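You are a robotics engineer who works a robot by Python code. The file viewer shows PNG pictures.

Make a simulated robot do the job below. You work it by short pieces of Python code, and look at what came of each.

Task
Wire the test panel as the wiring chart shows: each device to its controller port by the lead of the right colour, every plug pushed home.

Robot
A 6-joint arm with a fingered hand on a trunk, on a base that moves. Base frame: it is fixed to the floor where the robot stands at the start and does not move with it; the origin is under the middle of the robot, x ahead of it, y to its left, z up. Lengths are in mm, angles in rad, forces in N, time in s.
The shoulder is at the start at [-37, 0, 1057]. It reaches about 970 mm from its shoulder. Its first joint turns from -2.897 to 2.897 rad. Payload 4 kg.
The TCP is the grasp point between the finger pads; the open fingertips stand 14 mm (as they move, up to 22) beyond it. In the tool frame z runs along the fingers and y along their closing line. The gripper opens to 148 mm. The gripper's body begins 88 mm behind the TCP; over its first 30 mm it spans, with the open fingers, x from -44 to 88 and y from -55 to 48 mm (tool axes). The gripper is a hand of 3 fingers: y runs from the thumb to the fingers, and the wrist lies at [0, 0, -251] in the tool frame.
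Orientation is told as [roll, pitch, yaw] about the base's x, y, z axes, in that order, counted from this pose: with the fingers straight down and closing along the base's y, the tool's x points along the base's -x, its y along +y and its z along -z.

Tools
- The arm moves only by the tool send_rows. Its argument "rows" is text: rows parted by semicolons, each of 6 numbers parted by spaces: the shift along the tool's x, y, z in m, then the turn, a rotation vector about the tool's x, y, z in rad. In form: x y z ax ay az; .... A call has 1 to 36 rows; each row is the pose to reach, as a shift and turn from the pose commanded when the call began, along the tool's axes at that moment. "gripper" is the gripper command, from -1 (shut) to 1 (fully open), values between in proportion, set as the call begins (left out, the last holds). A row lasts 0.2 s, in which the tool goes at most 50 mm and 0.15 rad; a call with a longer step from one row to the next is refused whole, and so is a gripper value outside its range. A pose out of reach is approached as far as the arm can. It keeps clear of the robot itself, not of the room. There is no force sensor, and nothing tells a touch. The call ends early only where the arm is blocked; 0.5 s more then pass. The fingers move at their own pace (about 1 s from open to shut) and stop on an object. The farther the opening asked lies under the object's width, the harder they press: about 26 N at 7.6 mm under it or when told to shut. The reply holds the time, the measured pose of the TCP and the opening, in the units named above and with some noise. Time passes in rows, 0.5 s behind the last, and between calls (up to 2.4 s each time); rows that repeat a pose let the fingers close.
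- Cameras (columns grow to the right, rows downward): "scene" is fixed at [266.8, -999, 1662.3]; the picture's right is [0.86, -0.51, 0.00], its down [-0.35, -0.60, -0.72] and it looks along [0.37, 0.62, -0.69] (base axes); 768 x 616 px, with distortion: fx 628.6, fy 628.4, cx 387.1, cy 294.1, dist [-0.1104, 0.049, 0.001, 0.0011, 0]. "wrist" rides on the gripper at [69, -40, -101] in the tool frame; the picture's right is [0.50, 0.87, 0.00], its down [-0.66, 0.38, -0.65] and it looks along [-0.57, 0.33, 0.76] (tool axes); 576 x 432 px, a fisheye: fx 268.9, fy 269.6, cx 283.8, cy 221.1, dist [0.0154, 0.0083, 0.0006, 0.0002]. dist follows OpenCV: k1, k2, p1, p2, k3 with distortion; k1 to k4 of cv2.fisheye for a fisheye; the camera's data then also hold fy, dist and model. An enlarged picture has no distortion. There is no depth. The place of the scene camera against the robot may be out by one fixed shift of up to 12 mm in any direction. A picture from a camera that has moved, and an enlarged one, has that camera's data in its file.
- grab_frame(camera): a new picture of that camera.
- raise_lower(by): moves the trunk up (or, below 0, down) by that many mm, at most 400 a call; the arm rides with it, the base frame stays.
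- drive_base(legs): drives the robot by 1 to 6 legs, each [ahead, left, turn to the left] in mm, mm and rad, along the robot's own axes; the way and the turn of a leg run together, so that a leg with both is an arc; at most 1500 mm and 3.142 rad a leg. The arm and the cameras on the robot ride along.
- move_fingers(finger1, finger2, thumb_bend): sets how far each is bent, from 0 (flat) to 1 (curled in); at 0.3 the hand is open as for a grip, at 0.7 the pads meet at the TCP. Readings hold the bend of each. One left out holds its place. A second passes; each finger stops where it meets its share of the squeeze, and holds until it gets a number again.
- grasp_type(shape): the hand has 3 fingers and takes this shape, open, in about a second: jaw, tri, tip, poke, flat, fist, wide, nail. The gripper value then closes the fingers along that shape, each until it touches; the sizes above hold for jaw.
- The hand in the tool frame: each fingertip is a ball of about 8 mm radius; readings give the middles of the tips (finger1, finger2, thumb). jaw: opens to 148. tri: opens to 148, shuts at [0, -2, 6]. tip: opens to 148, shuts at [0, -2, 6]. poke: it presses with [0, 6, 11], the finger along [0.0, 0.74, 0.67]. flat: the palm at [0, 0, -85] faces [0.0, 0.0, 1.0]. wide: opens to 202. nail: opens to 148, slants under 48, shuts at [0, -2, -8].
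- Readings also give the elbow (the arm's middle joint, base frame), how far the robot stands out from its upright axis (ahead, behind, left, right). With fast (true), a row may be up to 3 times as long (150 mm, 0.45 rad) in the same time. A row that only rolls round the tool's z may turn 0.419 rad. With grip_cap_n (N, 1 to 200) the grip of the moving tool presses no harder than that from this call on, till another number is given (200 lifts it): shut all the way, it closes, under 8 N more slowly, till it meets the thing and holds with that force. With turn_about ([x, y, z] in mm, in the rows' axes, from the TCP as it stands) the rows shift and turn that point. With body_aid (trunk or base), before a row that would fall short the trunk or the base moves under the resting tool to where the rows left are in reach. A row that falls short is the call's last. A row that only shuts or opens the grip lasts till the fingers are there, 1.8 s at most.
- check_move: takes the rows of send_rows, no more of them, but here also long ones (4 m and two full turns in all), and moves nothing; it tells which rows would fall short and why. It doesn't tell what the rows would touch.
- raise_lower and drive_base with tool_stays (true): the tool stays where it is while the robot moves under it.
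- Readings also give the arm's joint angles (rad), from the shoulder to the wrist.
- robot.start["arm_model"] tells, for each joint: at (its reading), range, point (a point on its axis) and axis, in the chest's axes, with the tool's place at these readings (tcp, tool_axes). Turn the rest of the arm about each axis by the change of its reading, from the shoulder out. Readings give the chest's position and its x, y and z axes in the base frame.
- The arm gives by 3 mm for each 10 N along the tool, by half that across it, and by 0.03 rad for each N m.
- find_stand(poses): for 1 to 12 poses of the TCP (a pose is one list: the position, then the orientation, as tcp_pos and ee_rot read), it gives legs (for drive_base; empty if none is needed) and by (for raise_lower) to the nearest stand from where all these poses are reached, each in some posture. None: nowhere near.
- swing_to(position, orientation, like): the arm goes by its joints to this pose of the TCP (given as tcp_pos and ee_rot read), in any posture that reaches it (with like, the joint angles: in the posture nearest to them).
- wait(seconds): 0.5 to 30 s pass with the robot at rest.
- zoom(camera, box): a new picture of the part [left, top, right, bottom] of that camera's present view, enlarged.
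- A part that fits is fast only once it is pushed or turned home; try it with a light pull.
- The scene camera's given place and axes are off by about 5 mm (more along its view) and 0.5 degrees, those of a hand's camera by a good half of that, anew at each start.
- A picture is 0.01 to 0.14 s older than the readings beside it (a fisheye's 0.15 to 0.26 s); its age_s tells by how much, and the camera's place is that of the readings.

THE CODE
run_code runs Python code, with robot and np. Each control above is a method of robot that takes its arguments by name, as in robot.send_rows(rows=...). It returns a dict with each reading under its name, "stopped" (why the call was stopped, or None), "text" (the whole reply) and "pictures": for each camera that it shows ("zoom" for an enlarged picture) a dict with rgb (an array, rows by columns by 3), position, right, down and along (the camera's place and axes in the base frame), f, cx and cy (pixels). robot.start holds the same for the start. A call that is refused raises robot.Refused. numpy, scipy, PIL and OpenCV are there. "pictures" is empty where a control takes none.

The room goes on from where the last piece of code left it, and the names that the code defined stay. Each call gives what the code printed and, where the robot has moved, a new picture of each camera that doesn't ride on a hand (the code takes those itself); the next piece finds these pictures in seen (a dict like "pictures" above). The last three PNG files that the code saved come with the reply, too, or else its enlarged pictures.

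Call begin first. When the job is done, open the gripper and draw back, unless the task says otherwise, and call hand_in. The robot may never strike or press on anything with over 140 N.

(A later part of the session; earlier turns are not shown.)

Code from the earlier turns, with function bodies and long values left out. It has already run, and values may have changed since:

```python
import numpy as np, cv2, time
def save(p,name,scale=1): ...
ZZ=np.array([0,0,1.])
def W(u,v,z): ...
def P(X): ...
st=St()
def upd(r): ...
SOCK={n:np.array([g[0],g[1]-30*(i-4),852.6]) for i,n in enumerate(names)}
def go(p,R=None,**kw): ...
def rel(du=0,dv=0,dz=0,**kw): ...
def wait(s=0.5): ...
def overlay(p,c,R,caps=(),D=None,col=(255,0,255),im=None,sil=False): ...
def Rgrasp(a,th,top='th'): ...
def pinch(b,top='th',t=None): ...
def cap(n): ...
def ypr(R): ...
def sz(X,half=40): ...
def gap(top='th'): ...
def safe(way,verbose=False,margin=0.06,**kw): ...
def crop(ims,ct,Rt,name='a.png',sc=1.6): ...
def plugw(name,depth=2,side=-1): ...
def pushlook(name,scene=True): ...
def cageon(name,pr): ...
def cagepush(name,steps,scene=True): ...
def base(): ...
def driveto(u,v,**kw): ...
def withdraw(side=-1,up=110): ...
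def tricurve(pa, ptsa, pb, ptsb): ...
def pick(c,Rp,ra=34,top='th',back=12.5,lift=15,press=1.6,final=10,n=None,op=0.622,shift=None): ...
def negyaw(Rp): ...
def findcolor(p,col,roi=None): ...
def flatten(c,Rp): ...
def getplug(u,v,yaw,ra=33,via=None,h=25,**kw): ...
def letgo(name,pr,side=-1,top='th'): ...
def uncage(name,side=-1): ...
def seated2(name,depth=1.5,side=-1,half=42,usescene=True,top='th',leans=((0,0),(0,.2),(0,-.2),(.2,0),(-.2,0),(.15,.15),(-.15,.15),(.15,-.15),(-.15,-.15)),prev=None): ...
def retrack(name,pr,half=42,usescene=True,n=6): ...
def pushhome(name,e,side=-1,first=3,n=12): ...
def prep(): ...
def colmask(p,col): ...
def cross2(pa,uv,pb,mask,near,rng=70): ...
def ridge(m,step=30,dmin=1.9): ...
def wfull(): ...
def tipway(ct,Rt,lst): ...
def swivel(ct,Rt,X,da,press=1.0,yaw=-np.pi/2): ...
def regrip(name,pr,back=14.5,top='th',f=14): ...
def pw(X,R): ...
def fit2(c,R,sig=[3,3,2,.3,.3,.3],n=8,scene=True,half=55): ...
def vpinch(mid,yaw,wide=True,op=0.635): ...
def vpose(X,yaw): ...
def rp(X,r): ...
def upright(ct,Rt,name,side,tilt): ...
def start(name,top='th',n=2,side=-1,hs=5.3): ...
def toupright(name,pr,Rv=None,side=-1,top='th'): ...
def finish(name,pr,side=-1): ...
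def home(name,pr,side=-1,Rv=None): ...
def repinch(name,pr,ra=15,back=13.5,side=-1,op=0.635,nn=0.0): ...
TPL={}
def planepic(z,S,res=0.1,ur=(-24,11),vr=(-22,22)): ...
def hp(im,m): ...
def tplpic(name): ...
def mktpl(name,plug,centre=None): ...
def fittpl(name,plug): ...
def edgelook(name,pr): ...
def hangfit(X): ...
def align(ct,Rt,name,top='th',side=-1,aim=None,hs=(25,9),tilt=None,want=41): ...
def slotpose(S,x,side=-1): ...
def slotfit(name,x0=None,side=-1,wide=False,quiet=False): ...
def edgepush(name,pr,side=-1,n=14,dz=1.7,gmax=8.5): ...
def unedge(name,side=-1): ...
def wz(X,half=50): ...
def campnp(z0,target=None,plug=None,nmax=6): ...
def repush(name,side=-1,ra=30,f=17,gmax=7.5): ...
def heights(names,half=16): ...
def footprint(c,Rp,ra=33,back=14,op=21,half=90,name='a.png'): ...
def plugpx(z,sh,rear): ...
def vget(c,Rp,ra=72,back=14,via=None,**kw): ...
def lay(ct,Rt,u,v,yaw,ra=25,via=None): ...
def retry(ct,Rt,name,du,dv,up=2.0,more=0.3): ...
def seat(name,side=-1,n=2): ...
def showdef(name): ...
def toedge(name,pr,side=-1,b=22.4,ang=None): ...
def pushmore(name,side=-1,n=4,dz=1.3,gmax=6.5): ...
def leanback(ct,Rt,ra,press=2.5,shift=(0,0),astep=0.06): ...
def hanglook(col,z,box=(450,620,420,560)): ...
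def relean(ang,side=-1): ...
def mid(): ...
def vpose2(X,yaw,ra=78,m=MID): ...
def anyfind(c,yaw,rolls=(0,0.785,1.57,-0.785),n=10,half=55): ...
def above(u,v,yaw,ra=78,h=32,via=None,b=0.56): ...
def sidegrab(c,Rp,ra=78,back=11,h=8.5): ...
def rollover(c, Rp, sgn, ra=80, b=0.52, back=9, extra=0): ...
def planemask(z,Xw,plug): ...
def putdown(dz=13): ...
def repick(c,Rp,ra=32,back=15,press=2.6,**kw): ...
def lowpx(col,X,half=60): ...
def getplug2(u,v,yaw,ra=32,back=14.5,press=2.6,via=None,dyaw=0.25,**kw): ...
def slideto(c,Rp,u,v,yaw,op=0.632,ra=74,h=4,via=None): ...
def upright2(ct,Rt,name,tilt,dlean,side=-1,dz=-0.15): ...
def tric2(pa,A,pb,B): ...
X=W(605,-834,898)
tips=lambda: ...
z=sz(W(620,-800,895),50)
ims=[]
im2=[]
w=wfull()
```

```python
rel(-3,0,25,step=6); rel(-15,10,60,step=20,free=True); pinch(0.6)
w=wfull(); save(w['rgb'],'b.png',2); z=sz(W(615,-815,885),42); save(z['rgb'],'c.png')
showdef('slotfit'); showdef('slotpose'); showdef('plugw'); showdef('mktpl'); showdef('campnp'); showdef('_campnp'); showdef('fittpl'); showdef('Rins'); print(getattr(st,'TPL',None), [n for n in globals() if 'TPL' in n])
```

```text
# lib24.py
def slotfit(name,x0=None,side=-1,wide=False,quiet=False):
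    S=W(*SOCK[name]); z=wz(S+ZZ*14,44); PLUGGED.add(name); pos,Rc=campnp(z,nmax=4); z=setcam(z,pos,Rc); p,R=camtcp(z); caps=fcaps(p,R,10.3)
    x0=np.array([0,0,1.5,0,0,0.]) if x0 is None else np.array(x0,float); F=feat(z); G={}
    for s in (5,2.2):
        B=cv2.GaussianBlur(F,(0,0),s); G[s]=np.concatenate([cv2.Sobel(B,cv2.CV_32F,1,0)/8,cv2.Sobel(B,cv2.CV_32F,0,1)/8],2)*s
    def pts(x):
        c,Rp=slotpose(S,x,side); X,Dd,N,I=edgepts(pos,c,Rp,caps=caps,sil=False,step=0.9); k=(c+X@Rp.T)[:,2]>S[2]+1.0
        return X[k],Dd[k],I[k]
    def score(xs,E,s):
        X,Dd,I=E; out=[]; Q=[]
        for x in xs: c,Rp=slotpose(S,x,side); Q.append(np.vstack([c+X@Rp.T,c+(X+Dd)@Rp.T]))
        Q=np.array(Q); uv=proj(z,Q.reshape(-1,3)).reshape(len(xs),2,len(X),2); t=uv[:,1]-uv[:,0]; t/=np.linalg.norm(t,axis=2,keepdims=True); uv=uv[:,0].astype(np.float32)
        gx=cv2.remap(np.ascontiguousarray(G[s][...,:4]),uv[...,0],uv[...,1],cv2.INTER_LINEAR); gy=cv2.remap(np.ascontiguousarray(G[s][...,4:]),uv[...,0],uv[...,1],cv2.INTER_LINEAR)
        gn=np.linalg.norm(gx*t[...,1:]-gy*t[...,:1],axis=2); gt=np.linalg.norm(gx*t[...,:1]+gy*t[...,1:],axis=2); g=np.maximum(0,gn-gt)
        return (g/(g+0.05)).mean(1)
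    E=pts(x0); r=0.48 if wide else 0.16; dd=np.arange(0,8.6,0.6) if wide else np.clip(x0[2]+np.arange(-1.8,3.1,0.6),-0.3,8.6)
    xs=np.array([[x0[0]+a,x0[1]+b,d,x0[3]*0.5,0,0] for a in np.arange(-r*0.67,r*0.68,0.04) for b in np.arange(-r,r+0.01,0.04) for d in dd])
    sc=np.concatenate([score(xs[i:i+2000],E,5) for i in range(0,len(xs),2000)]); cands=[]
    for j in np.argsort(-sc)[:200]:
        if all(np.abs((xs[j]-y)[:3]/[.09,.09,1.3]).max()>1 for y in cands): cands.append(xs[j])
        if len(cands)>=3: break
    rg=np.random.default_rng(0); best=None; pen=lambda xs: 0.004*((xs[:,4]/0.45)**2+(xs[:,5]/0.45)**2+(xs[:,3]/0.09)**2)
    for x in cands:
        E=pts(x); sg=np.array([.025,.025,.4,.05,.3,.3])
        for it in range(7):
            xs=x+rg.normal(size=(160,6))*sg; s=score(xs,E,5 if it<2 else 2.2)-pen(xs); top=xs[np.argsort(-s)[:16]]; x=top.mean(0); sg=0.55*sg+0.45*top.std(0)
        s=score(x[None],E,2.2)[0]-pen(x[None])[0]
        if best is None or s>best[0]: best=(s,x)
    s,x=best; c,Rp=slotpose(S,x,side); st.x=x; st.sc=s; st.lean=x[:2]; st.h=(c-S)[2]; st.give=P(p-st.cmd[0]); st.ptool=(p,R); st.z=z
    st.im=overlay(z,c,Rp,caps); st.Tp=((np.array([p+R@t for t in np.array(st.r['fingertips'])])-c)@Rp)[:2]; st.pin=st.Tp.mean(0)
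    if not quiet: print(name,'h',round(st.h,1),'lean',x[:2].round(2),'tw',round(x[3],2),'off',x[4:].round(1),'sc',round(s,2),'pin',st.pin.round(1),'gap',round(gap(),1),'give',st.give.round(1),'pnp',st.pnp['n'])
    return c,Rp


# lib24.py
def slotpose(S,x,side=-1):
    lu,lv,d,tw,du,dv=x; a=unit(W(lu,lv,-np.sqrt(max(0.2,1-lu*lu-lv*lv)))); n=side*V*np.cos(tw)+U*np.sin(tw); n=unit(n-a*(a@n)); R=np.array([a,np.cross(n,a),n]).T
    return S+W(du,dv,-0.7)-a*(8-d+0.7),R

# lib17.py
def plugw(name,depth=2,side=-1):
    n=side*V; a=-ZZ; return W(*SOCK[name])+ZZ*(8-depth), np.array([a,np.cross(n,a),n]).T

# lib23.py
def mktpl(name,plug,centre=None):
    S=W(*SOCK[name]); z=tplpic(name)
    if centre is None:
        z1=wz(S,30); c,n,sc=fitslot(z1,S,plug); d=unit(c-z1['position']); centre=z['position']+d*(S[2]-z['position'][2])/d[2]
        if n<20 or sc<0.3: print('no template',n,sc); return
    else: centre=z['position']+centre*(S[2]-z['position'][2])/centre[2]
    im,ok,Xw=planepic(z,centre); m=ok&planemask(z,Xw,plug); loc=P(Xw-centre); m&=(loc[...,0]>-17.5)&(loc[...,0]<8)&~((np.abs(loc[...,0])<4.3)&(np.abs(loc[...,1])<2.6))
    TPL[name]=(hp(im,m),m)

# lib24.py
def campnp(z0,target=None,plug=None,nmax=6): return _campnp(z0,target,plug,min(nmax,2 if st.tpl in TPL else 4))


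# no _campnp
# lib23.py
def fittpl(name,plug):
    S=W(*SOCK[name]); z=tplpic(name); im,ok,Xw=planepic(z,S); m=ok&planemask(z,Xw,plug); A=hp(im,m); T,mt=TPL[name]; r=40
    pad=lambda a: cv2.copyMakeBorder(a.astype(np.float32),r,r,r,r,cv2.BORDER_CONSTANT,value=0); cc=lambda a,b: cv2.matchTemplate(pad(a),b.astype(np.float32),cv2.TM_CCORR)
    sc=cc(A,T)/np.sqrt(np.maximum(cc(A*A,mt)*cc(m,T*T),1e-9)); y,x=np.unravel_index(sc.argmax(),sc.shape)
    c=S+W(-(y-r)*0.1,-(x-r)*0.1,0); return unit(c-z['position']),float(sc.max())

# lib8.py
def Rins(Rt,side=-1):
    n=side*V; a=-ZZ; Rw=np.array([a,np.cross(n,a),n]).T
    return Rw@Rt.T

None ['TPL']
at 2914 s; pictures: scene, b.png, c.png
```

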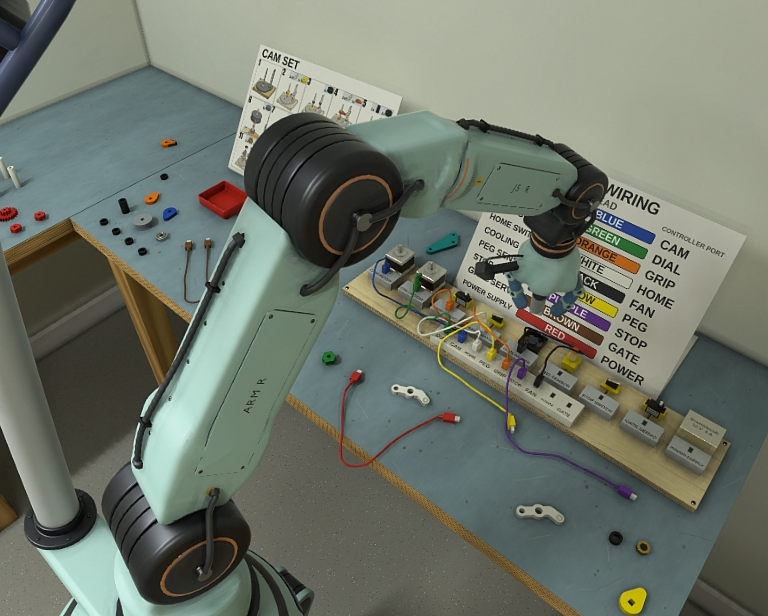

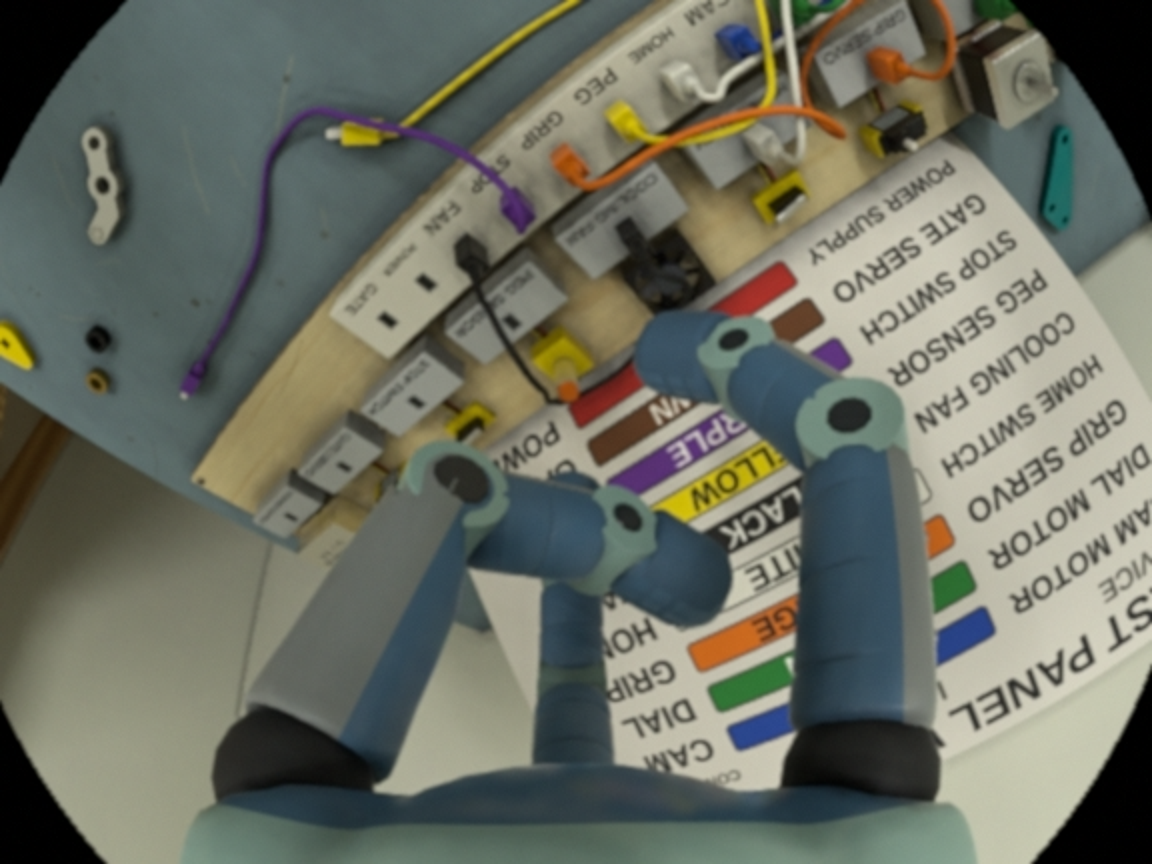

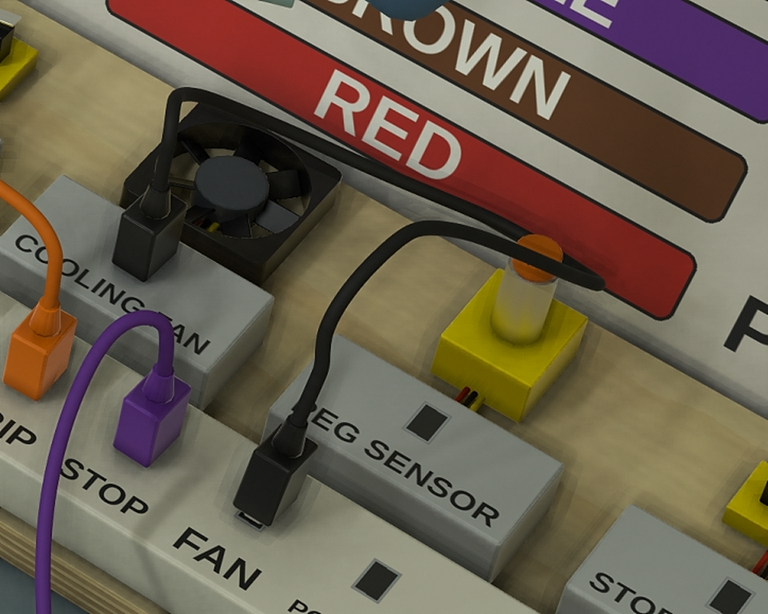

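```python
name='FAN'; S=W(*SOCK[name]); print(list(TPL)); side=-1
c,Rp=plugw(name,1.3,side); R=Rp@Rgrasp(np.array([1.,0,0]),np.radians(90-32)); M=np.array([0,4.6,4.3]); p=c+Rp@np.array([-22.4,0,0.3])-R@M
cap(20); pinch(0.62); st.tpl=name if name in TPL else None
Rm=vpose2(X,-2.3,85)[1]
safe([(W(560,-830,1010),Rm),(p+W(0,-45,70),R)],free=True,astep=0.1)
safe([(p+W(2,-36,26),R),(p+W(3,-24,10),R)],step=8); wait(0.5)
pr=slotfit(name,[0.15,-0.1,1.3,0,0,0],side,wide=True); save(st.im,'a.png'); w=wfull(); save(w['rgb'],'b.png',2)
```

```text
['dCAM', 'HOME', 'dHOME', 'PEG', 'GRIP', 'dGRIP', 'STOP', 'FAN', 'dFAN']
FAN h 2.3 lean [-0.15  0.06] tw -0.03 off [ 0.4 -0.1] sc 0.73 pin [-39.8  -4.   13.9] gap 41.1 give [-0.5  1.1  0.3] pnp 3
at 2922 s; pictures: scene, a.png, b.png
```

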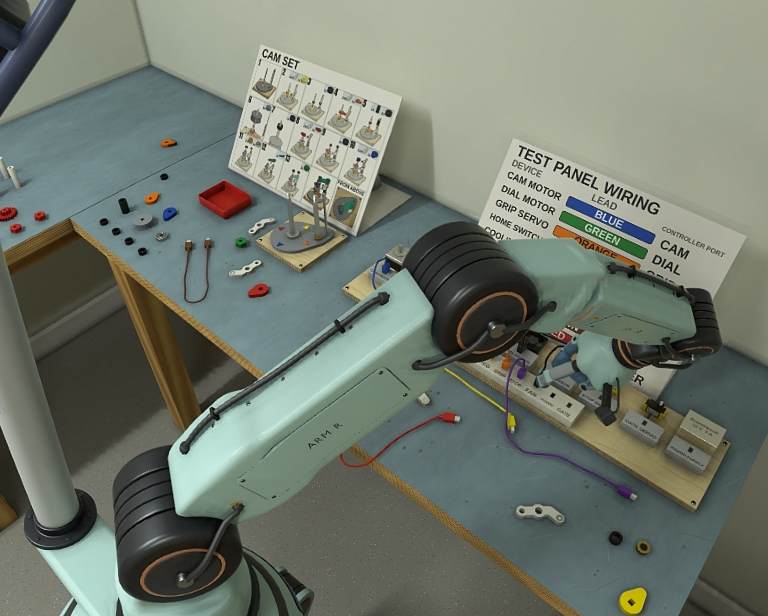

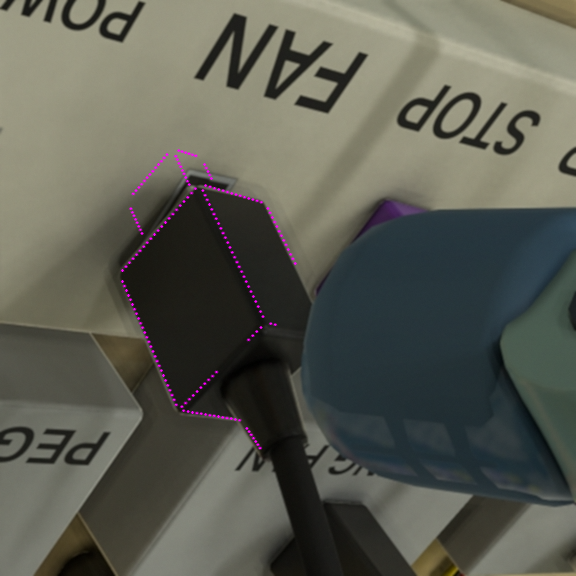

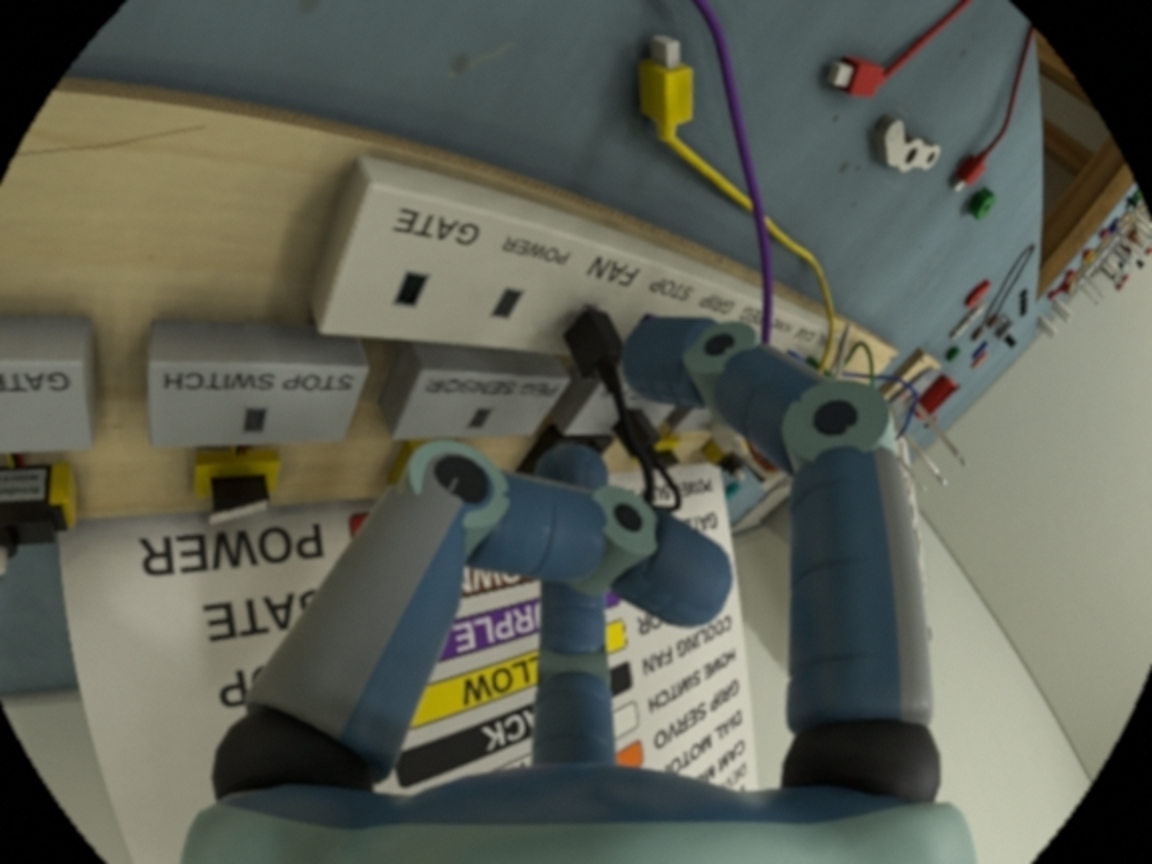

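```python
prA=pr; xA=st.x.copy()
prB=slotfit(name,[-0.15,0.1,2.0,0,0,0],side); imB=st.im
zs=sz(S+ZZ*12,14); save(np.hstack([overlay(zs,*prA,[]),overlay(zs,*prB,[])]),'a.png'); save(imB,'b.png')
```

```text
FAN h 2.6 lean [-0.14  0.08] tw -0.03 off [ 0.4 -0.1] sc 0.71 pin [-39.9  -3.4  12.8] gap 41.1 give [-0.5  1.   0.4] pnp 3
at 2922 s; pictures: a.png, b.png
```

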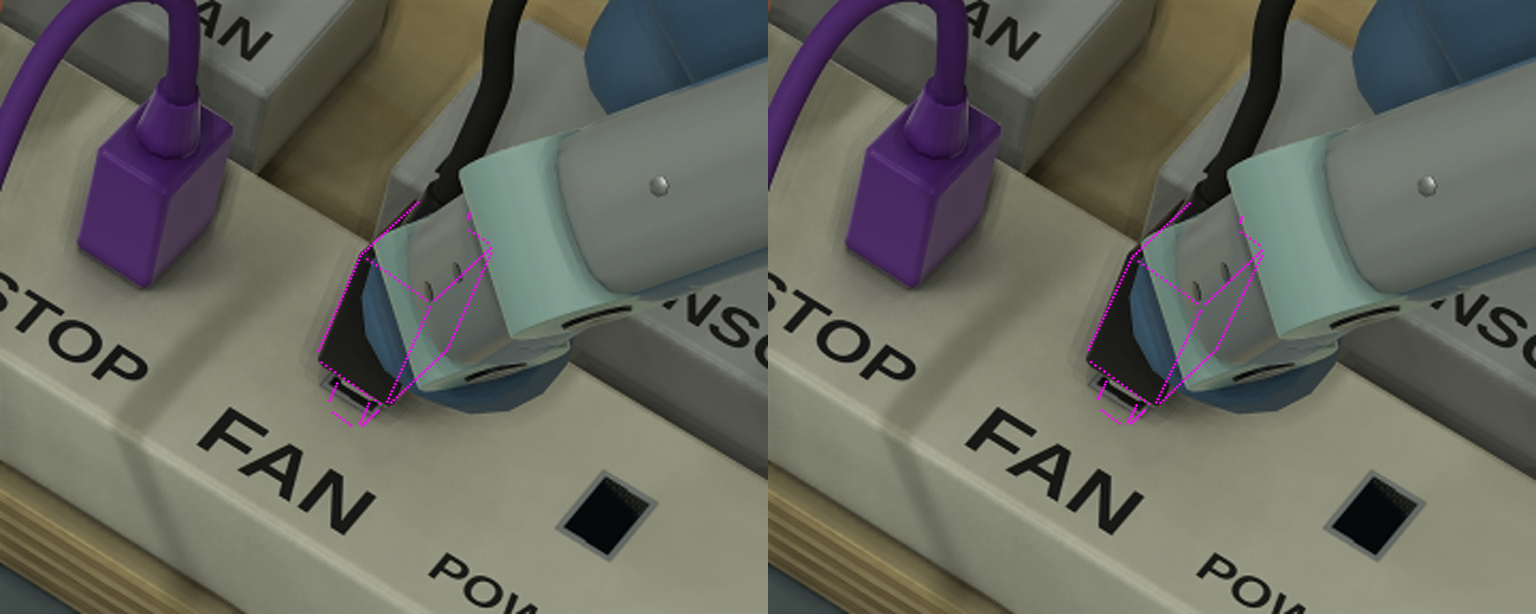

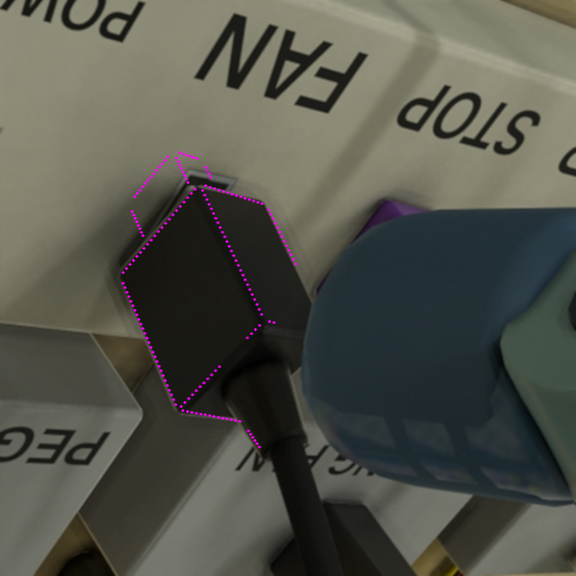

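```python
c,Rp=prA; st.x=xA; p,R=st.ptool; d=P(c+Rp@np.array([-22.4,0,0.6])-(p+R@M)); print(d)
rel(d[0],d[1]*0.6,d[2]*0.5,step=3); wait(0.5); pr=slotfit(name,st.x,side); c,Rp=pr; p,R=st.ptool; d=P(c+Rp@np.array([-22.4,0,0.6])-(p+R@M)); print(d)
rel(*d,step=2); pinch(0.652); wait(0.5); pr=slotfit(name,st.x,side); i0=st.im
cap(6); pinch(0.76); wait(0.5); pr=slotfit(name,st.x,side); save(np.hstack([i0,st.im]),'a.png')
```

```text
[  1.766  21.129 -15.132]
FAN h 2.3 lean [-0.16  0.07] tw -0.03 off [ 0.4 -0. ] sc 0.68 pin [-31.5  -1.6   1.5] gap 41.1 give [-0.3  0.7 -0.1] pnp 3
[ 0.009  8.461 -7.103]
FAN h 2.0 lean [-0.19  0.04] tw 0.01 off [ 0.4 -0.1] sc 0.67 pin [-24.3  -1.   -2.7] gap 30.3 give [-0.4  0.6  0.9] pnp 3
FAN h 2.0 lean [-0.16  0.03] tw -0.04 off [ 0.2 -0.2] sc 0.72 pin [-24.6  -1.5   0.5] gap 22.2 give [-0.7  0.9  1. ] pnp 3
at 2928 s; pictures: scene, a.png
```

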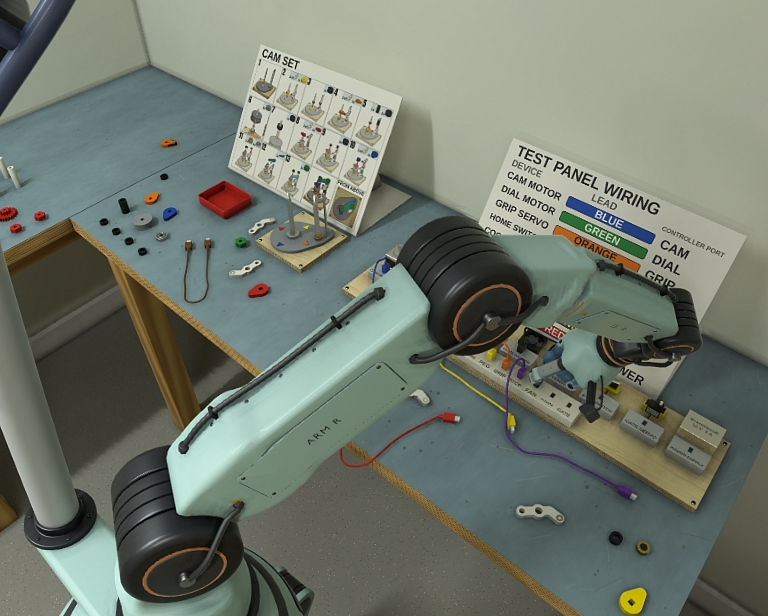

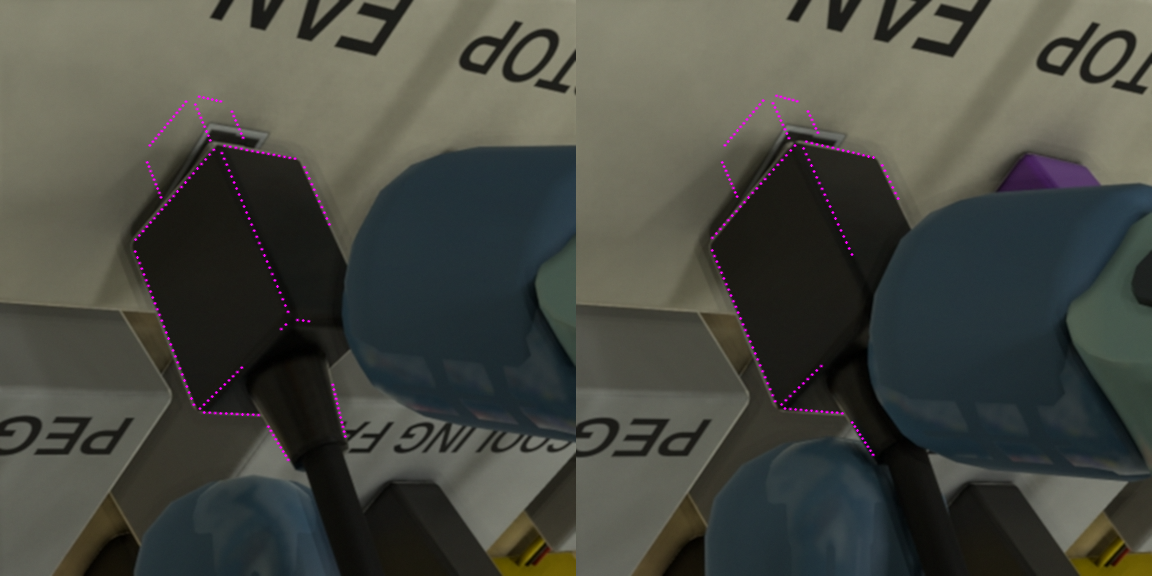

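```python
pr=edgepush(name,pr)
```

```text
FAN h 1.4 lean [-0.13 -0.  ] tw -0.05 off [ 0.3 -0. ] sc 0.74 pin [-24.2  -2.    2.1] gap 22.0 give [-0.8  0.2  0.9] pnp 3
FAN h 1.6 lean [-0.04  0.03] tw -0.04 off [0.2 0.2] sc 0.74 pin [-24.5  -0.    1.6] gap 19.3 give [-0.9  0.3  0.5] pnp 3
FAN h 2.0 lean [0.01 0.1 ] tw -0.05 off [ 0.1 -0.1] sc 0.74 pin [-24.6   1.   -0.1] gap 18.8 give [-1.2  0.4  0.9] pnp 3
FAN h 1.9 lean [-0.03  0.01] tw -0.09 off [0.1 0. ] sc 0.77 pin [-23.6   0.    1.5] gap 18.9 give [-0.9  0.8  0.8] pnp 3
FAN h 2.0 lean [-0.    0.02] tw -0.1 off [ 0.1 -0. ] sc 0.77 pin [-23.   -0.1   0.4] gap 18.6 give [-0.6  0.8  2.1] pnp 3
FAN h 2.4 lean [-0.01  0.01] tw -0.11 off [-0.  -0.1] sc 0.77 pin [-22.1  -0.    0.4] gap 18.6 give [-0.5  0.8  3.3] pnp 3
FAN h 1.7 lean [ 0.   -0.01] tw -0.11 off [ 0.1 -0.1] sc 0.77 pin [-23.2   0.1   0.2] gap 18.6 give [-0.3  0.5  3.9] pnp 3
FAN h 0.8 lean [-0.   -0.04] tw -0.11 off [0. 0.] sc 0.78 pin [-23.1  -0.1   1.2] gap 18.6 give [-0.6  0.5  4.6] pnp 3
FAN h -0.7 lean [-0.07 -0.15] tw -0.13 off [-0.1 -0.1] sc 0.77 pin [-25.   -0.9   3. ] gap 18.9 give [-0.7  0.   6. ] pnp 3
at 2939 s; pictures: scene, a.png
```

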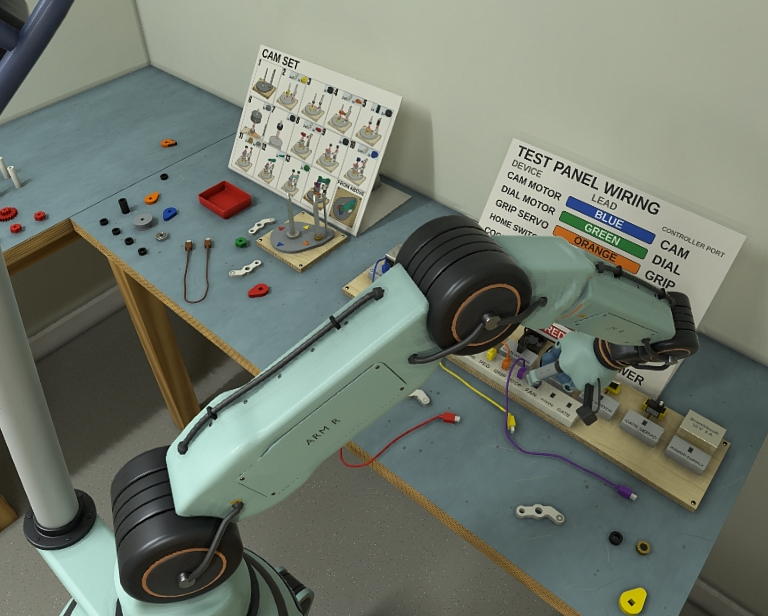

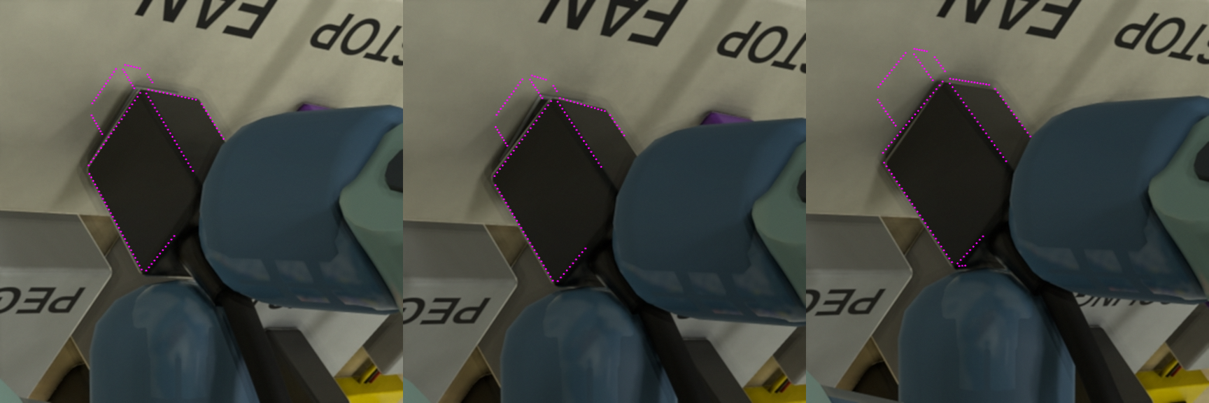

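```python
pr=slotfit(name,[0,0,7.4,-0.1,0,0],side); i0=st.im
rel(0,-0.5,-1.2,step=2); wait(0.5); pr=slotfit(name,[0,0,7.6,-0.1,0,0],side); save(np.hstack([i0,st.im]),'a.png')
pr=unedge(name)
```

```text
FAN h -0.2 lean [-0.02 -0.1 ] tw -0.11 off [ 0. -0.] sc 0.75 pin [-24.6  -0.    1.6] gap 18.9 give [-0.7  0.   6. ] pnp 3
FAN h 0.1 lean [ 0.01 -0.06] tw -0.11 off [0.1 0.1] sc 0.78 pin [-23.1  -0.1   0.5] gap 18.6 give [-0.9 -0.3  6.5] pnp 3
last give 7.5
FAN h 0.1 lean [ 0.01 -0.01] tw -0.11 off [0.  0.1] sc 0.68 pin [-28.5   1.   -3.4] gap 45.1 give [-0.3  0.3  0.3] pnp 3
at 2946 s; pictures: scene, a.png, b.png
```

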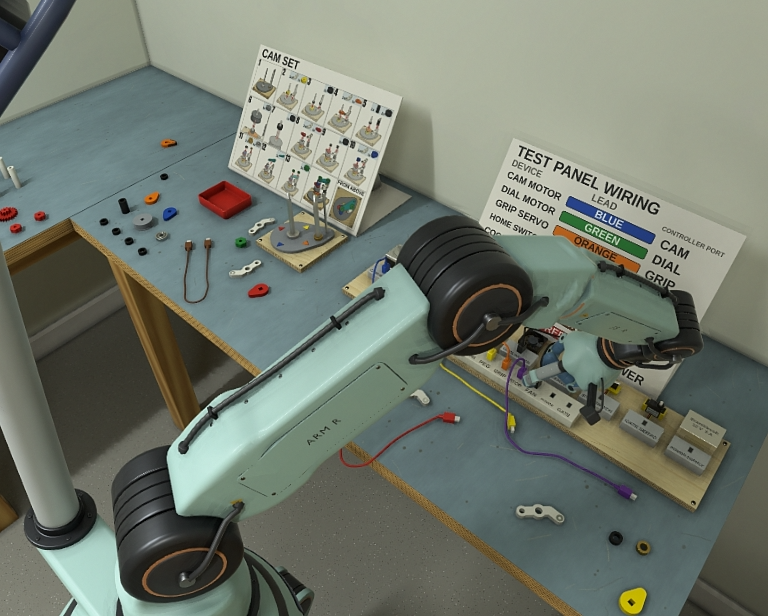

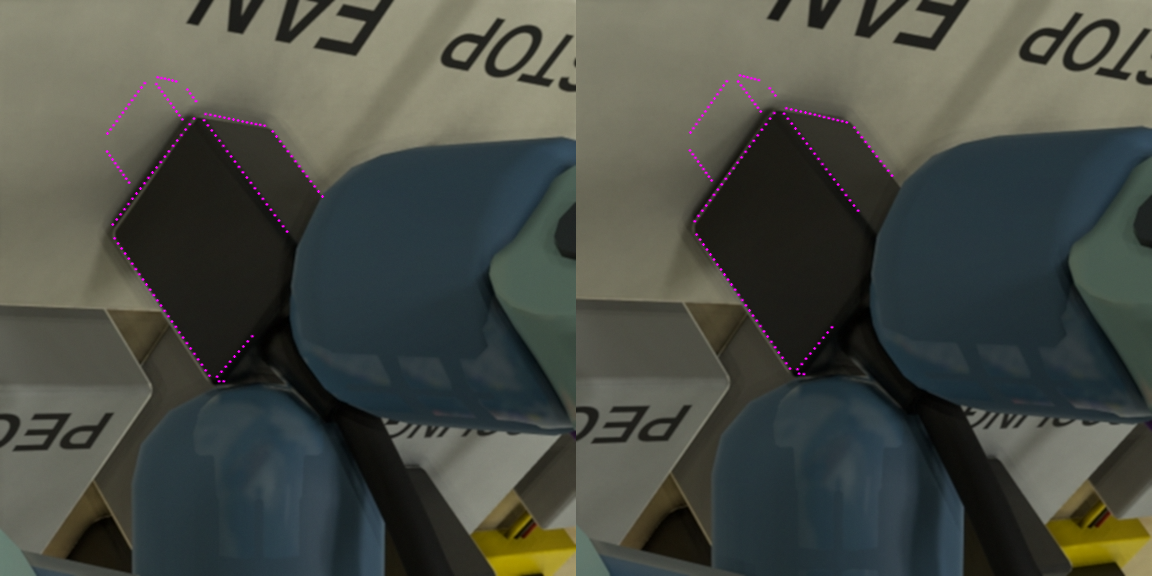

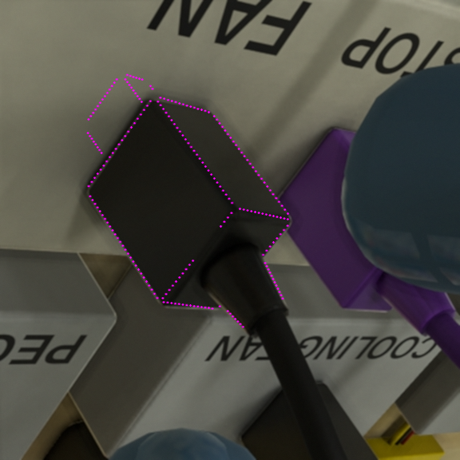

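```python
st.tpl=None; withdraw()
X=W(615,-833,912); p,R=vpose2(X,-0.3-np.pi,98,np.array([0,6.0,6])); pinch(0.6)
safe([(W(570,-840,1010),vpose2(X,-2.3,90)[1]),(p+W(-15,5,80),R)],free=True,astep=0.1); go(p+ZZ*32,R,step=15); wait(0.5)
w=wfull(); z=sz(W(620,-830,895),40); save(w['rgb'],'a.png',2); save(z['rgb'],'b.png')
```

```text
at 2957 s; pictures: scene, a.png, b.png
```

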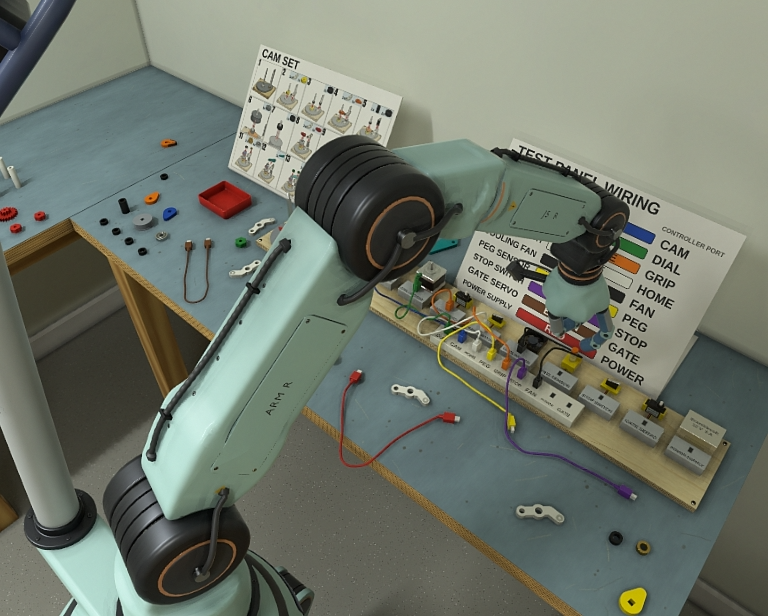

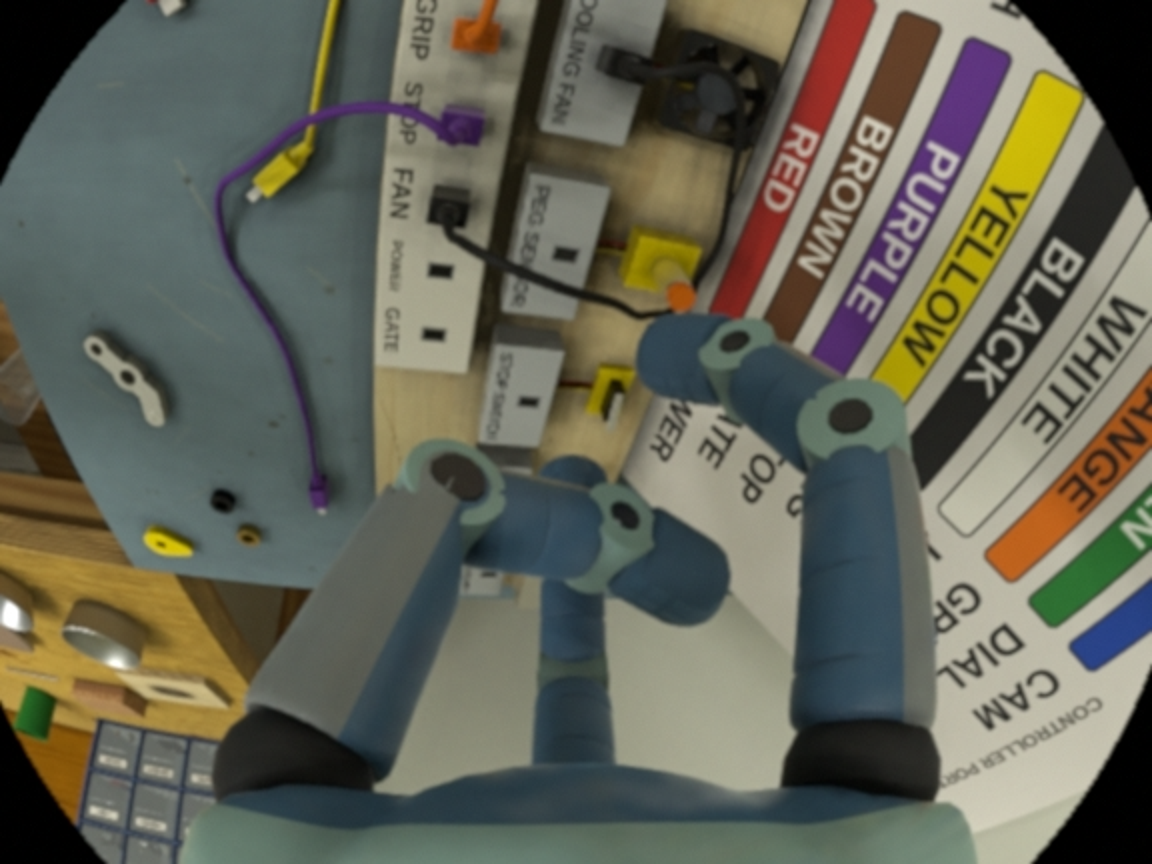

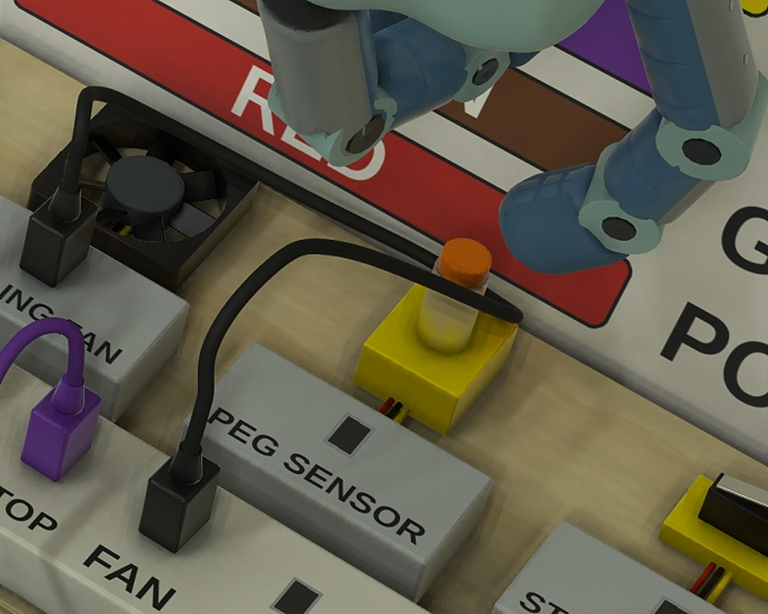

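```python
A=np.array([[205,360],[235,305],[275,262],[310,246],[350,252],[390,267],[430,281],[470,298],[505,315]],float)
B=np.array([[449,215],[452,235],[490,257],[540,279],[590,296],[620,305],[645,316],[672,314]],float)/2
o=tric2(z,A,w,B)
```

```text
[205. 360.] [array([ 579., -811.,  899.])]
[235. 305.] [array([ 588., -810.,  909.])]
[275. 262.] [array([ 600., -812.,  914.])]
[310. 246.] [array([ 610., -815.,  912.])]
[350. 252.] [array([ 620., -820.,  905.])]
[390. 267.] [array([ 630., -826.,  896.])]
[430. 281.] [array([ 640., -832.,  887.])]
[470. 298.] [array([ 651., -839.,  877.])]
[505. 315.] [array([ 662., -844.,  865.])]
at 2957 s; pictures: none, as the robot has not moved
```

```python
X=W(618,-819.5,892); p,R=vpose2(X,-0.45-np.pi,98,np.array([0,5.0,5]))
go(p+ZZ*30,R,step=10); pinch(0.62); go(p,R,step=6); cap(20); pinch(0.66); pinch(0.685); wait(0.5); print(gap(),tips())
ims=[sz(W(600,-815,895),36)['rgb']]
for d in [(3,0,20),(5,0,22)]:
    rel(*d,step=5); wait(0.5); ims.append(sz(W(600,-815,895),36)['rgb']); print(gap())
save(np.hstack(ims),'a.png',0.6); w=wfull(); save(w['rgb'],'b.png',2)
```

```text
19.60051019744129 [array([ 623., -811.,  892.]), array([ 615., -829.,  892.]), array([ 634., -827.,  939.])]
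19.60051019744129
19.60051019744129
at 2967 s; pictures: scene, a.png, b.png
```

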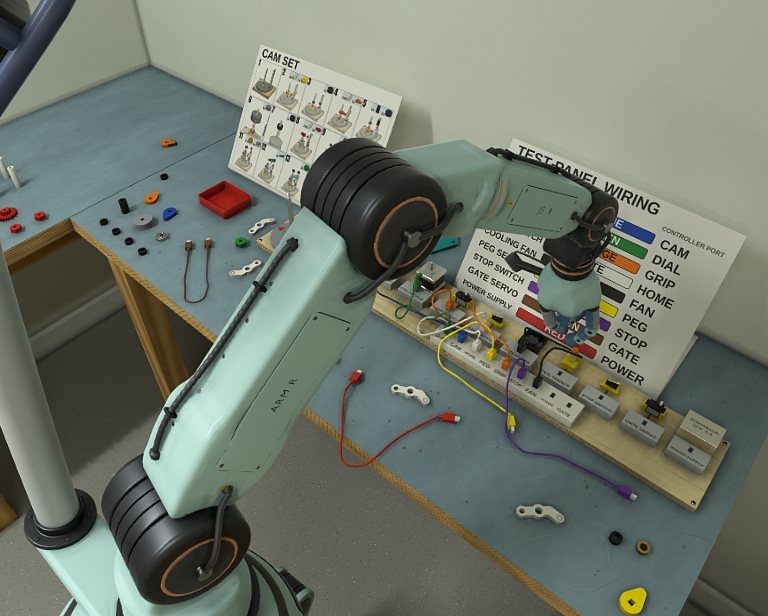

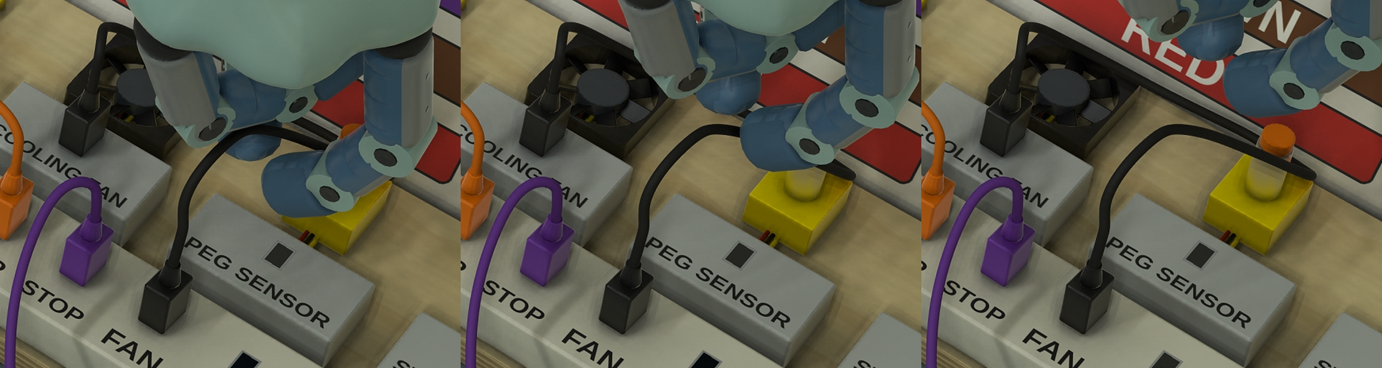

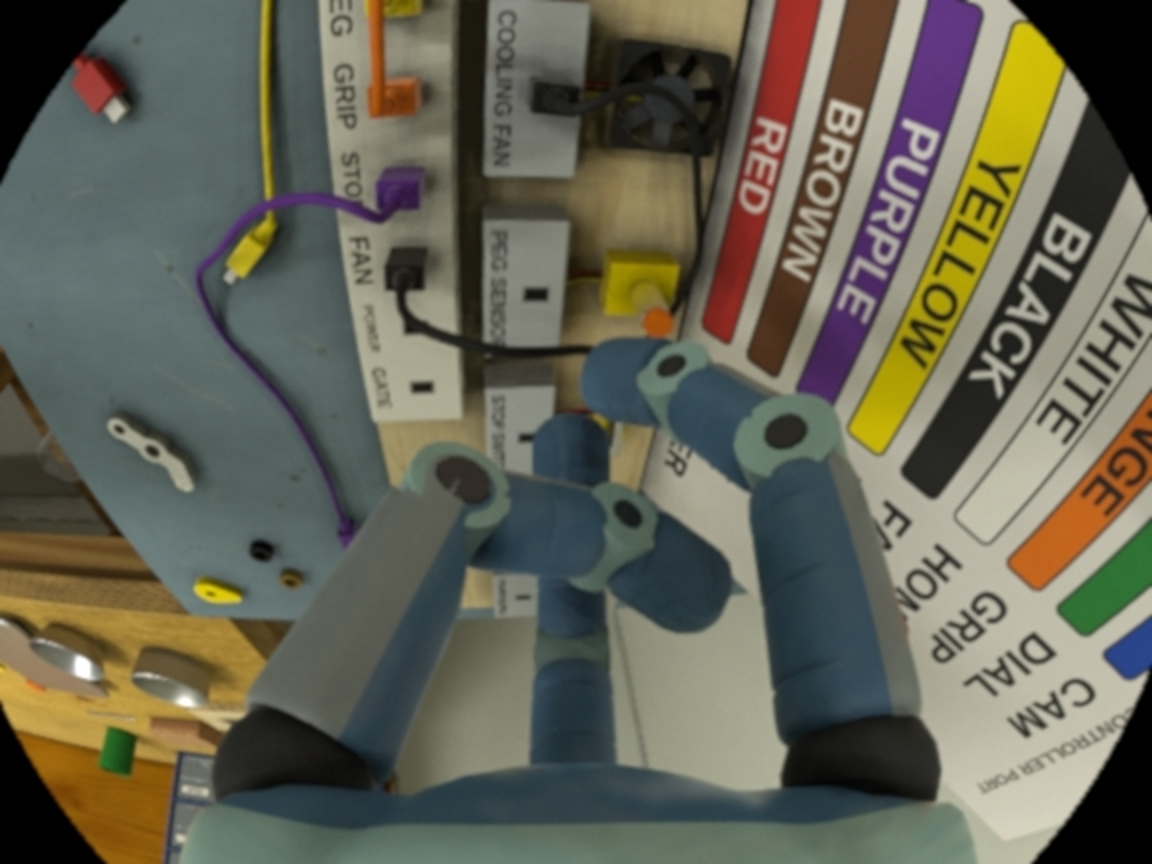

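```python
pinch(0.62); go(p+ZZ*20,R,step=10); go(p,R,step=6); pinch(0.68); pinch(0.703); wait(0.5); print(gap(),tips())
ims=[sz(W(600,-815,895),36)['rgb']]
for d in [(3,0,20),(5,0,22)]:
    rel(*d,step=5); wait(0.5); ims.append(sz(W(600,-815,895),36)['rgb']); print(gap())
save(np.hstack(ims),'a.png',0.6); w=wfull(); save(w['rgb'],'b.png',2)
```

```text
14.610954794263105 [array([ 621., -812.,  890.]), array([ 614., -825.,  891.]), array([ 633., -827.,  941.])]
14.610954794263105
14.610954794263105
at 2978 s; pictures: scene, a.png, b.png
```

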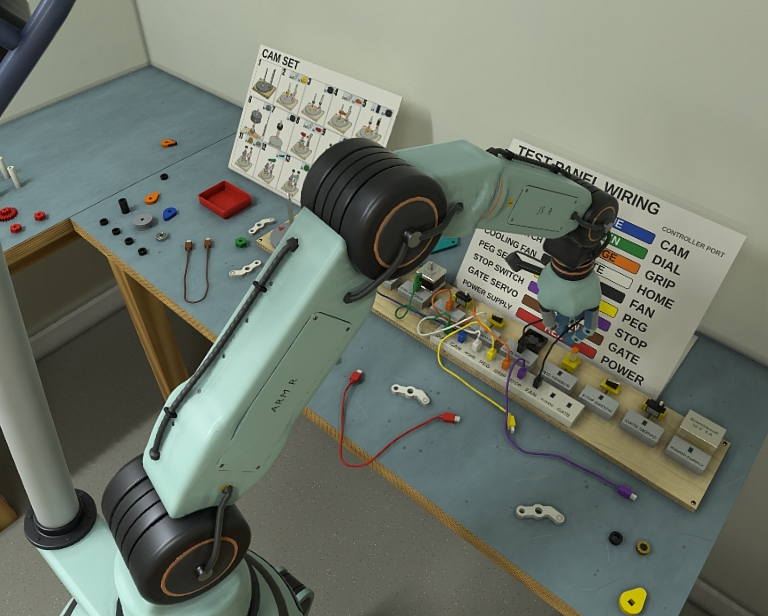

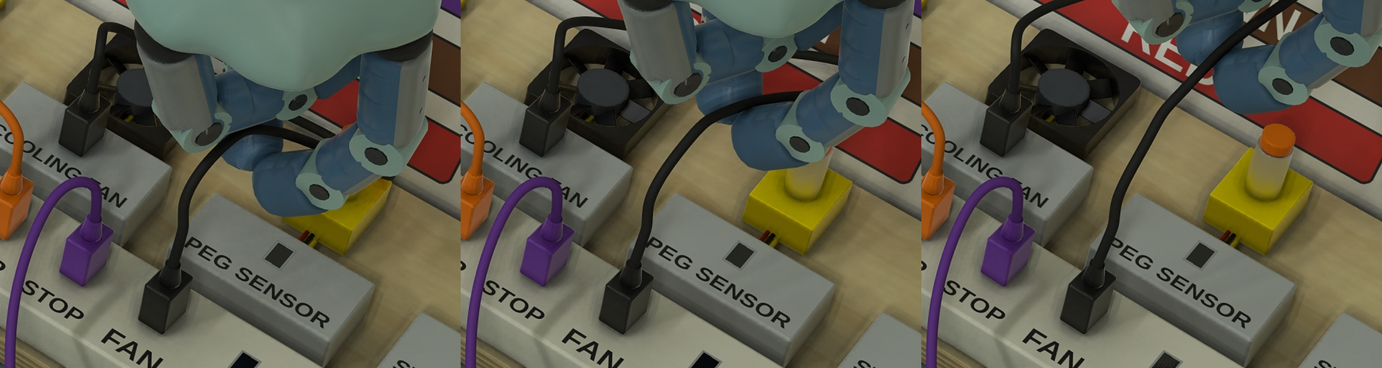

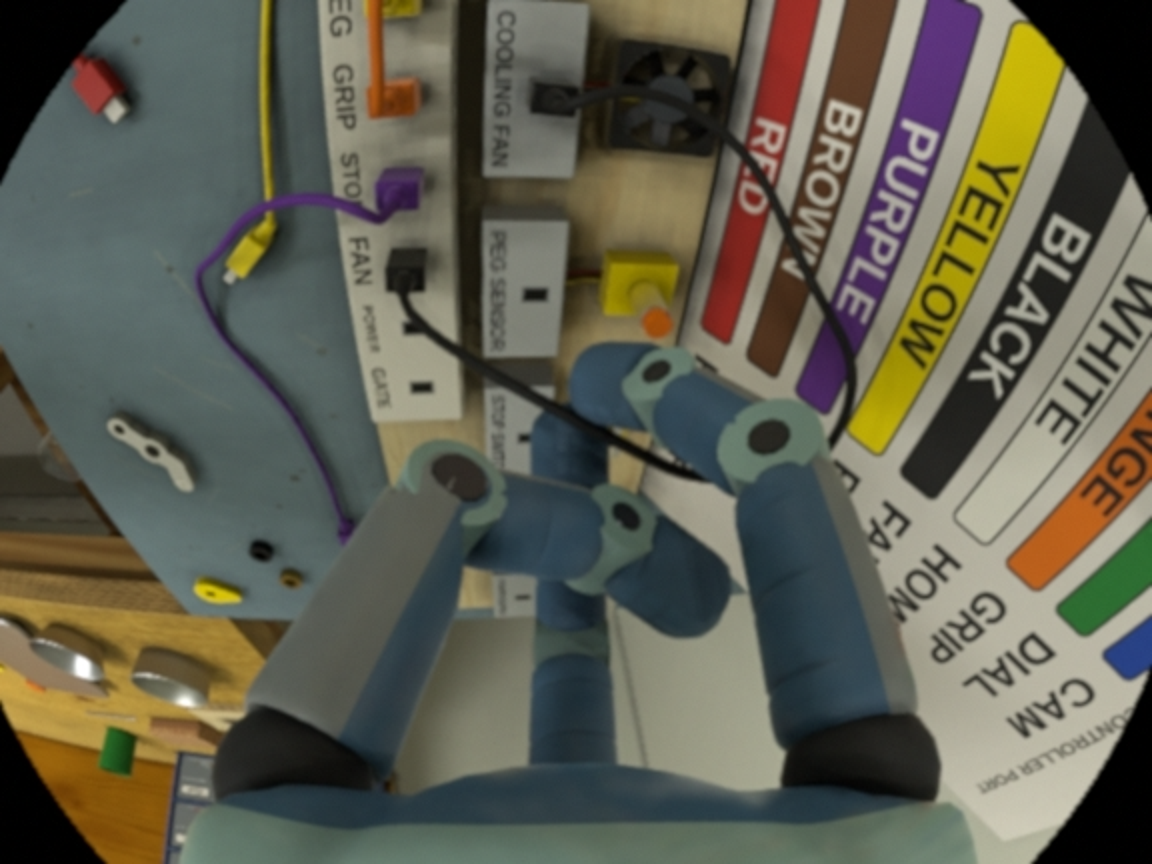

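```python
def ringgo(u,v,z,yaw,ra=98,step=5):
    p,R=vpose2(W(u,v,z),yaw-np.pi,ra,np.array([0,5.0,5])); safe([(p,R)],step=step,astep=0.06); wait(0.5)
    return sz(W(598,-787,890),36)['rgb']
ims=[ringgo(630,-810,950,-0.15),ringgo(625,-798,965,0.25),ringgo(612,-785,972,0.6)]
save(np.hstack(ims),'a.png',0.6); w=wfull(); save(w['rgb'],'b.png',2); print(gap())
```

```text
14.610954794263105
at 2984 s; pictures: scene, a.png, b.png
```

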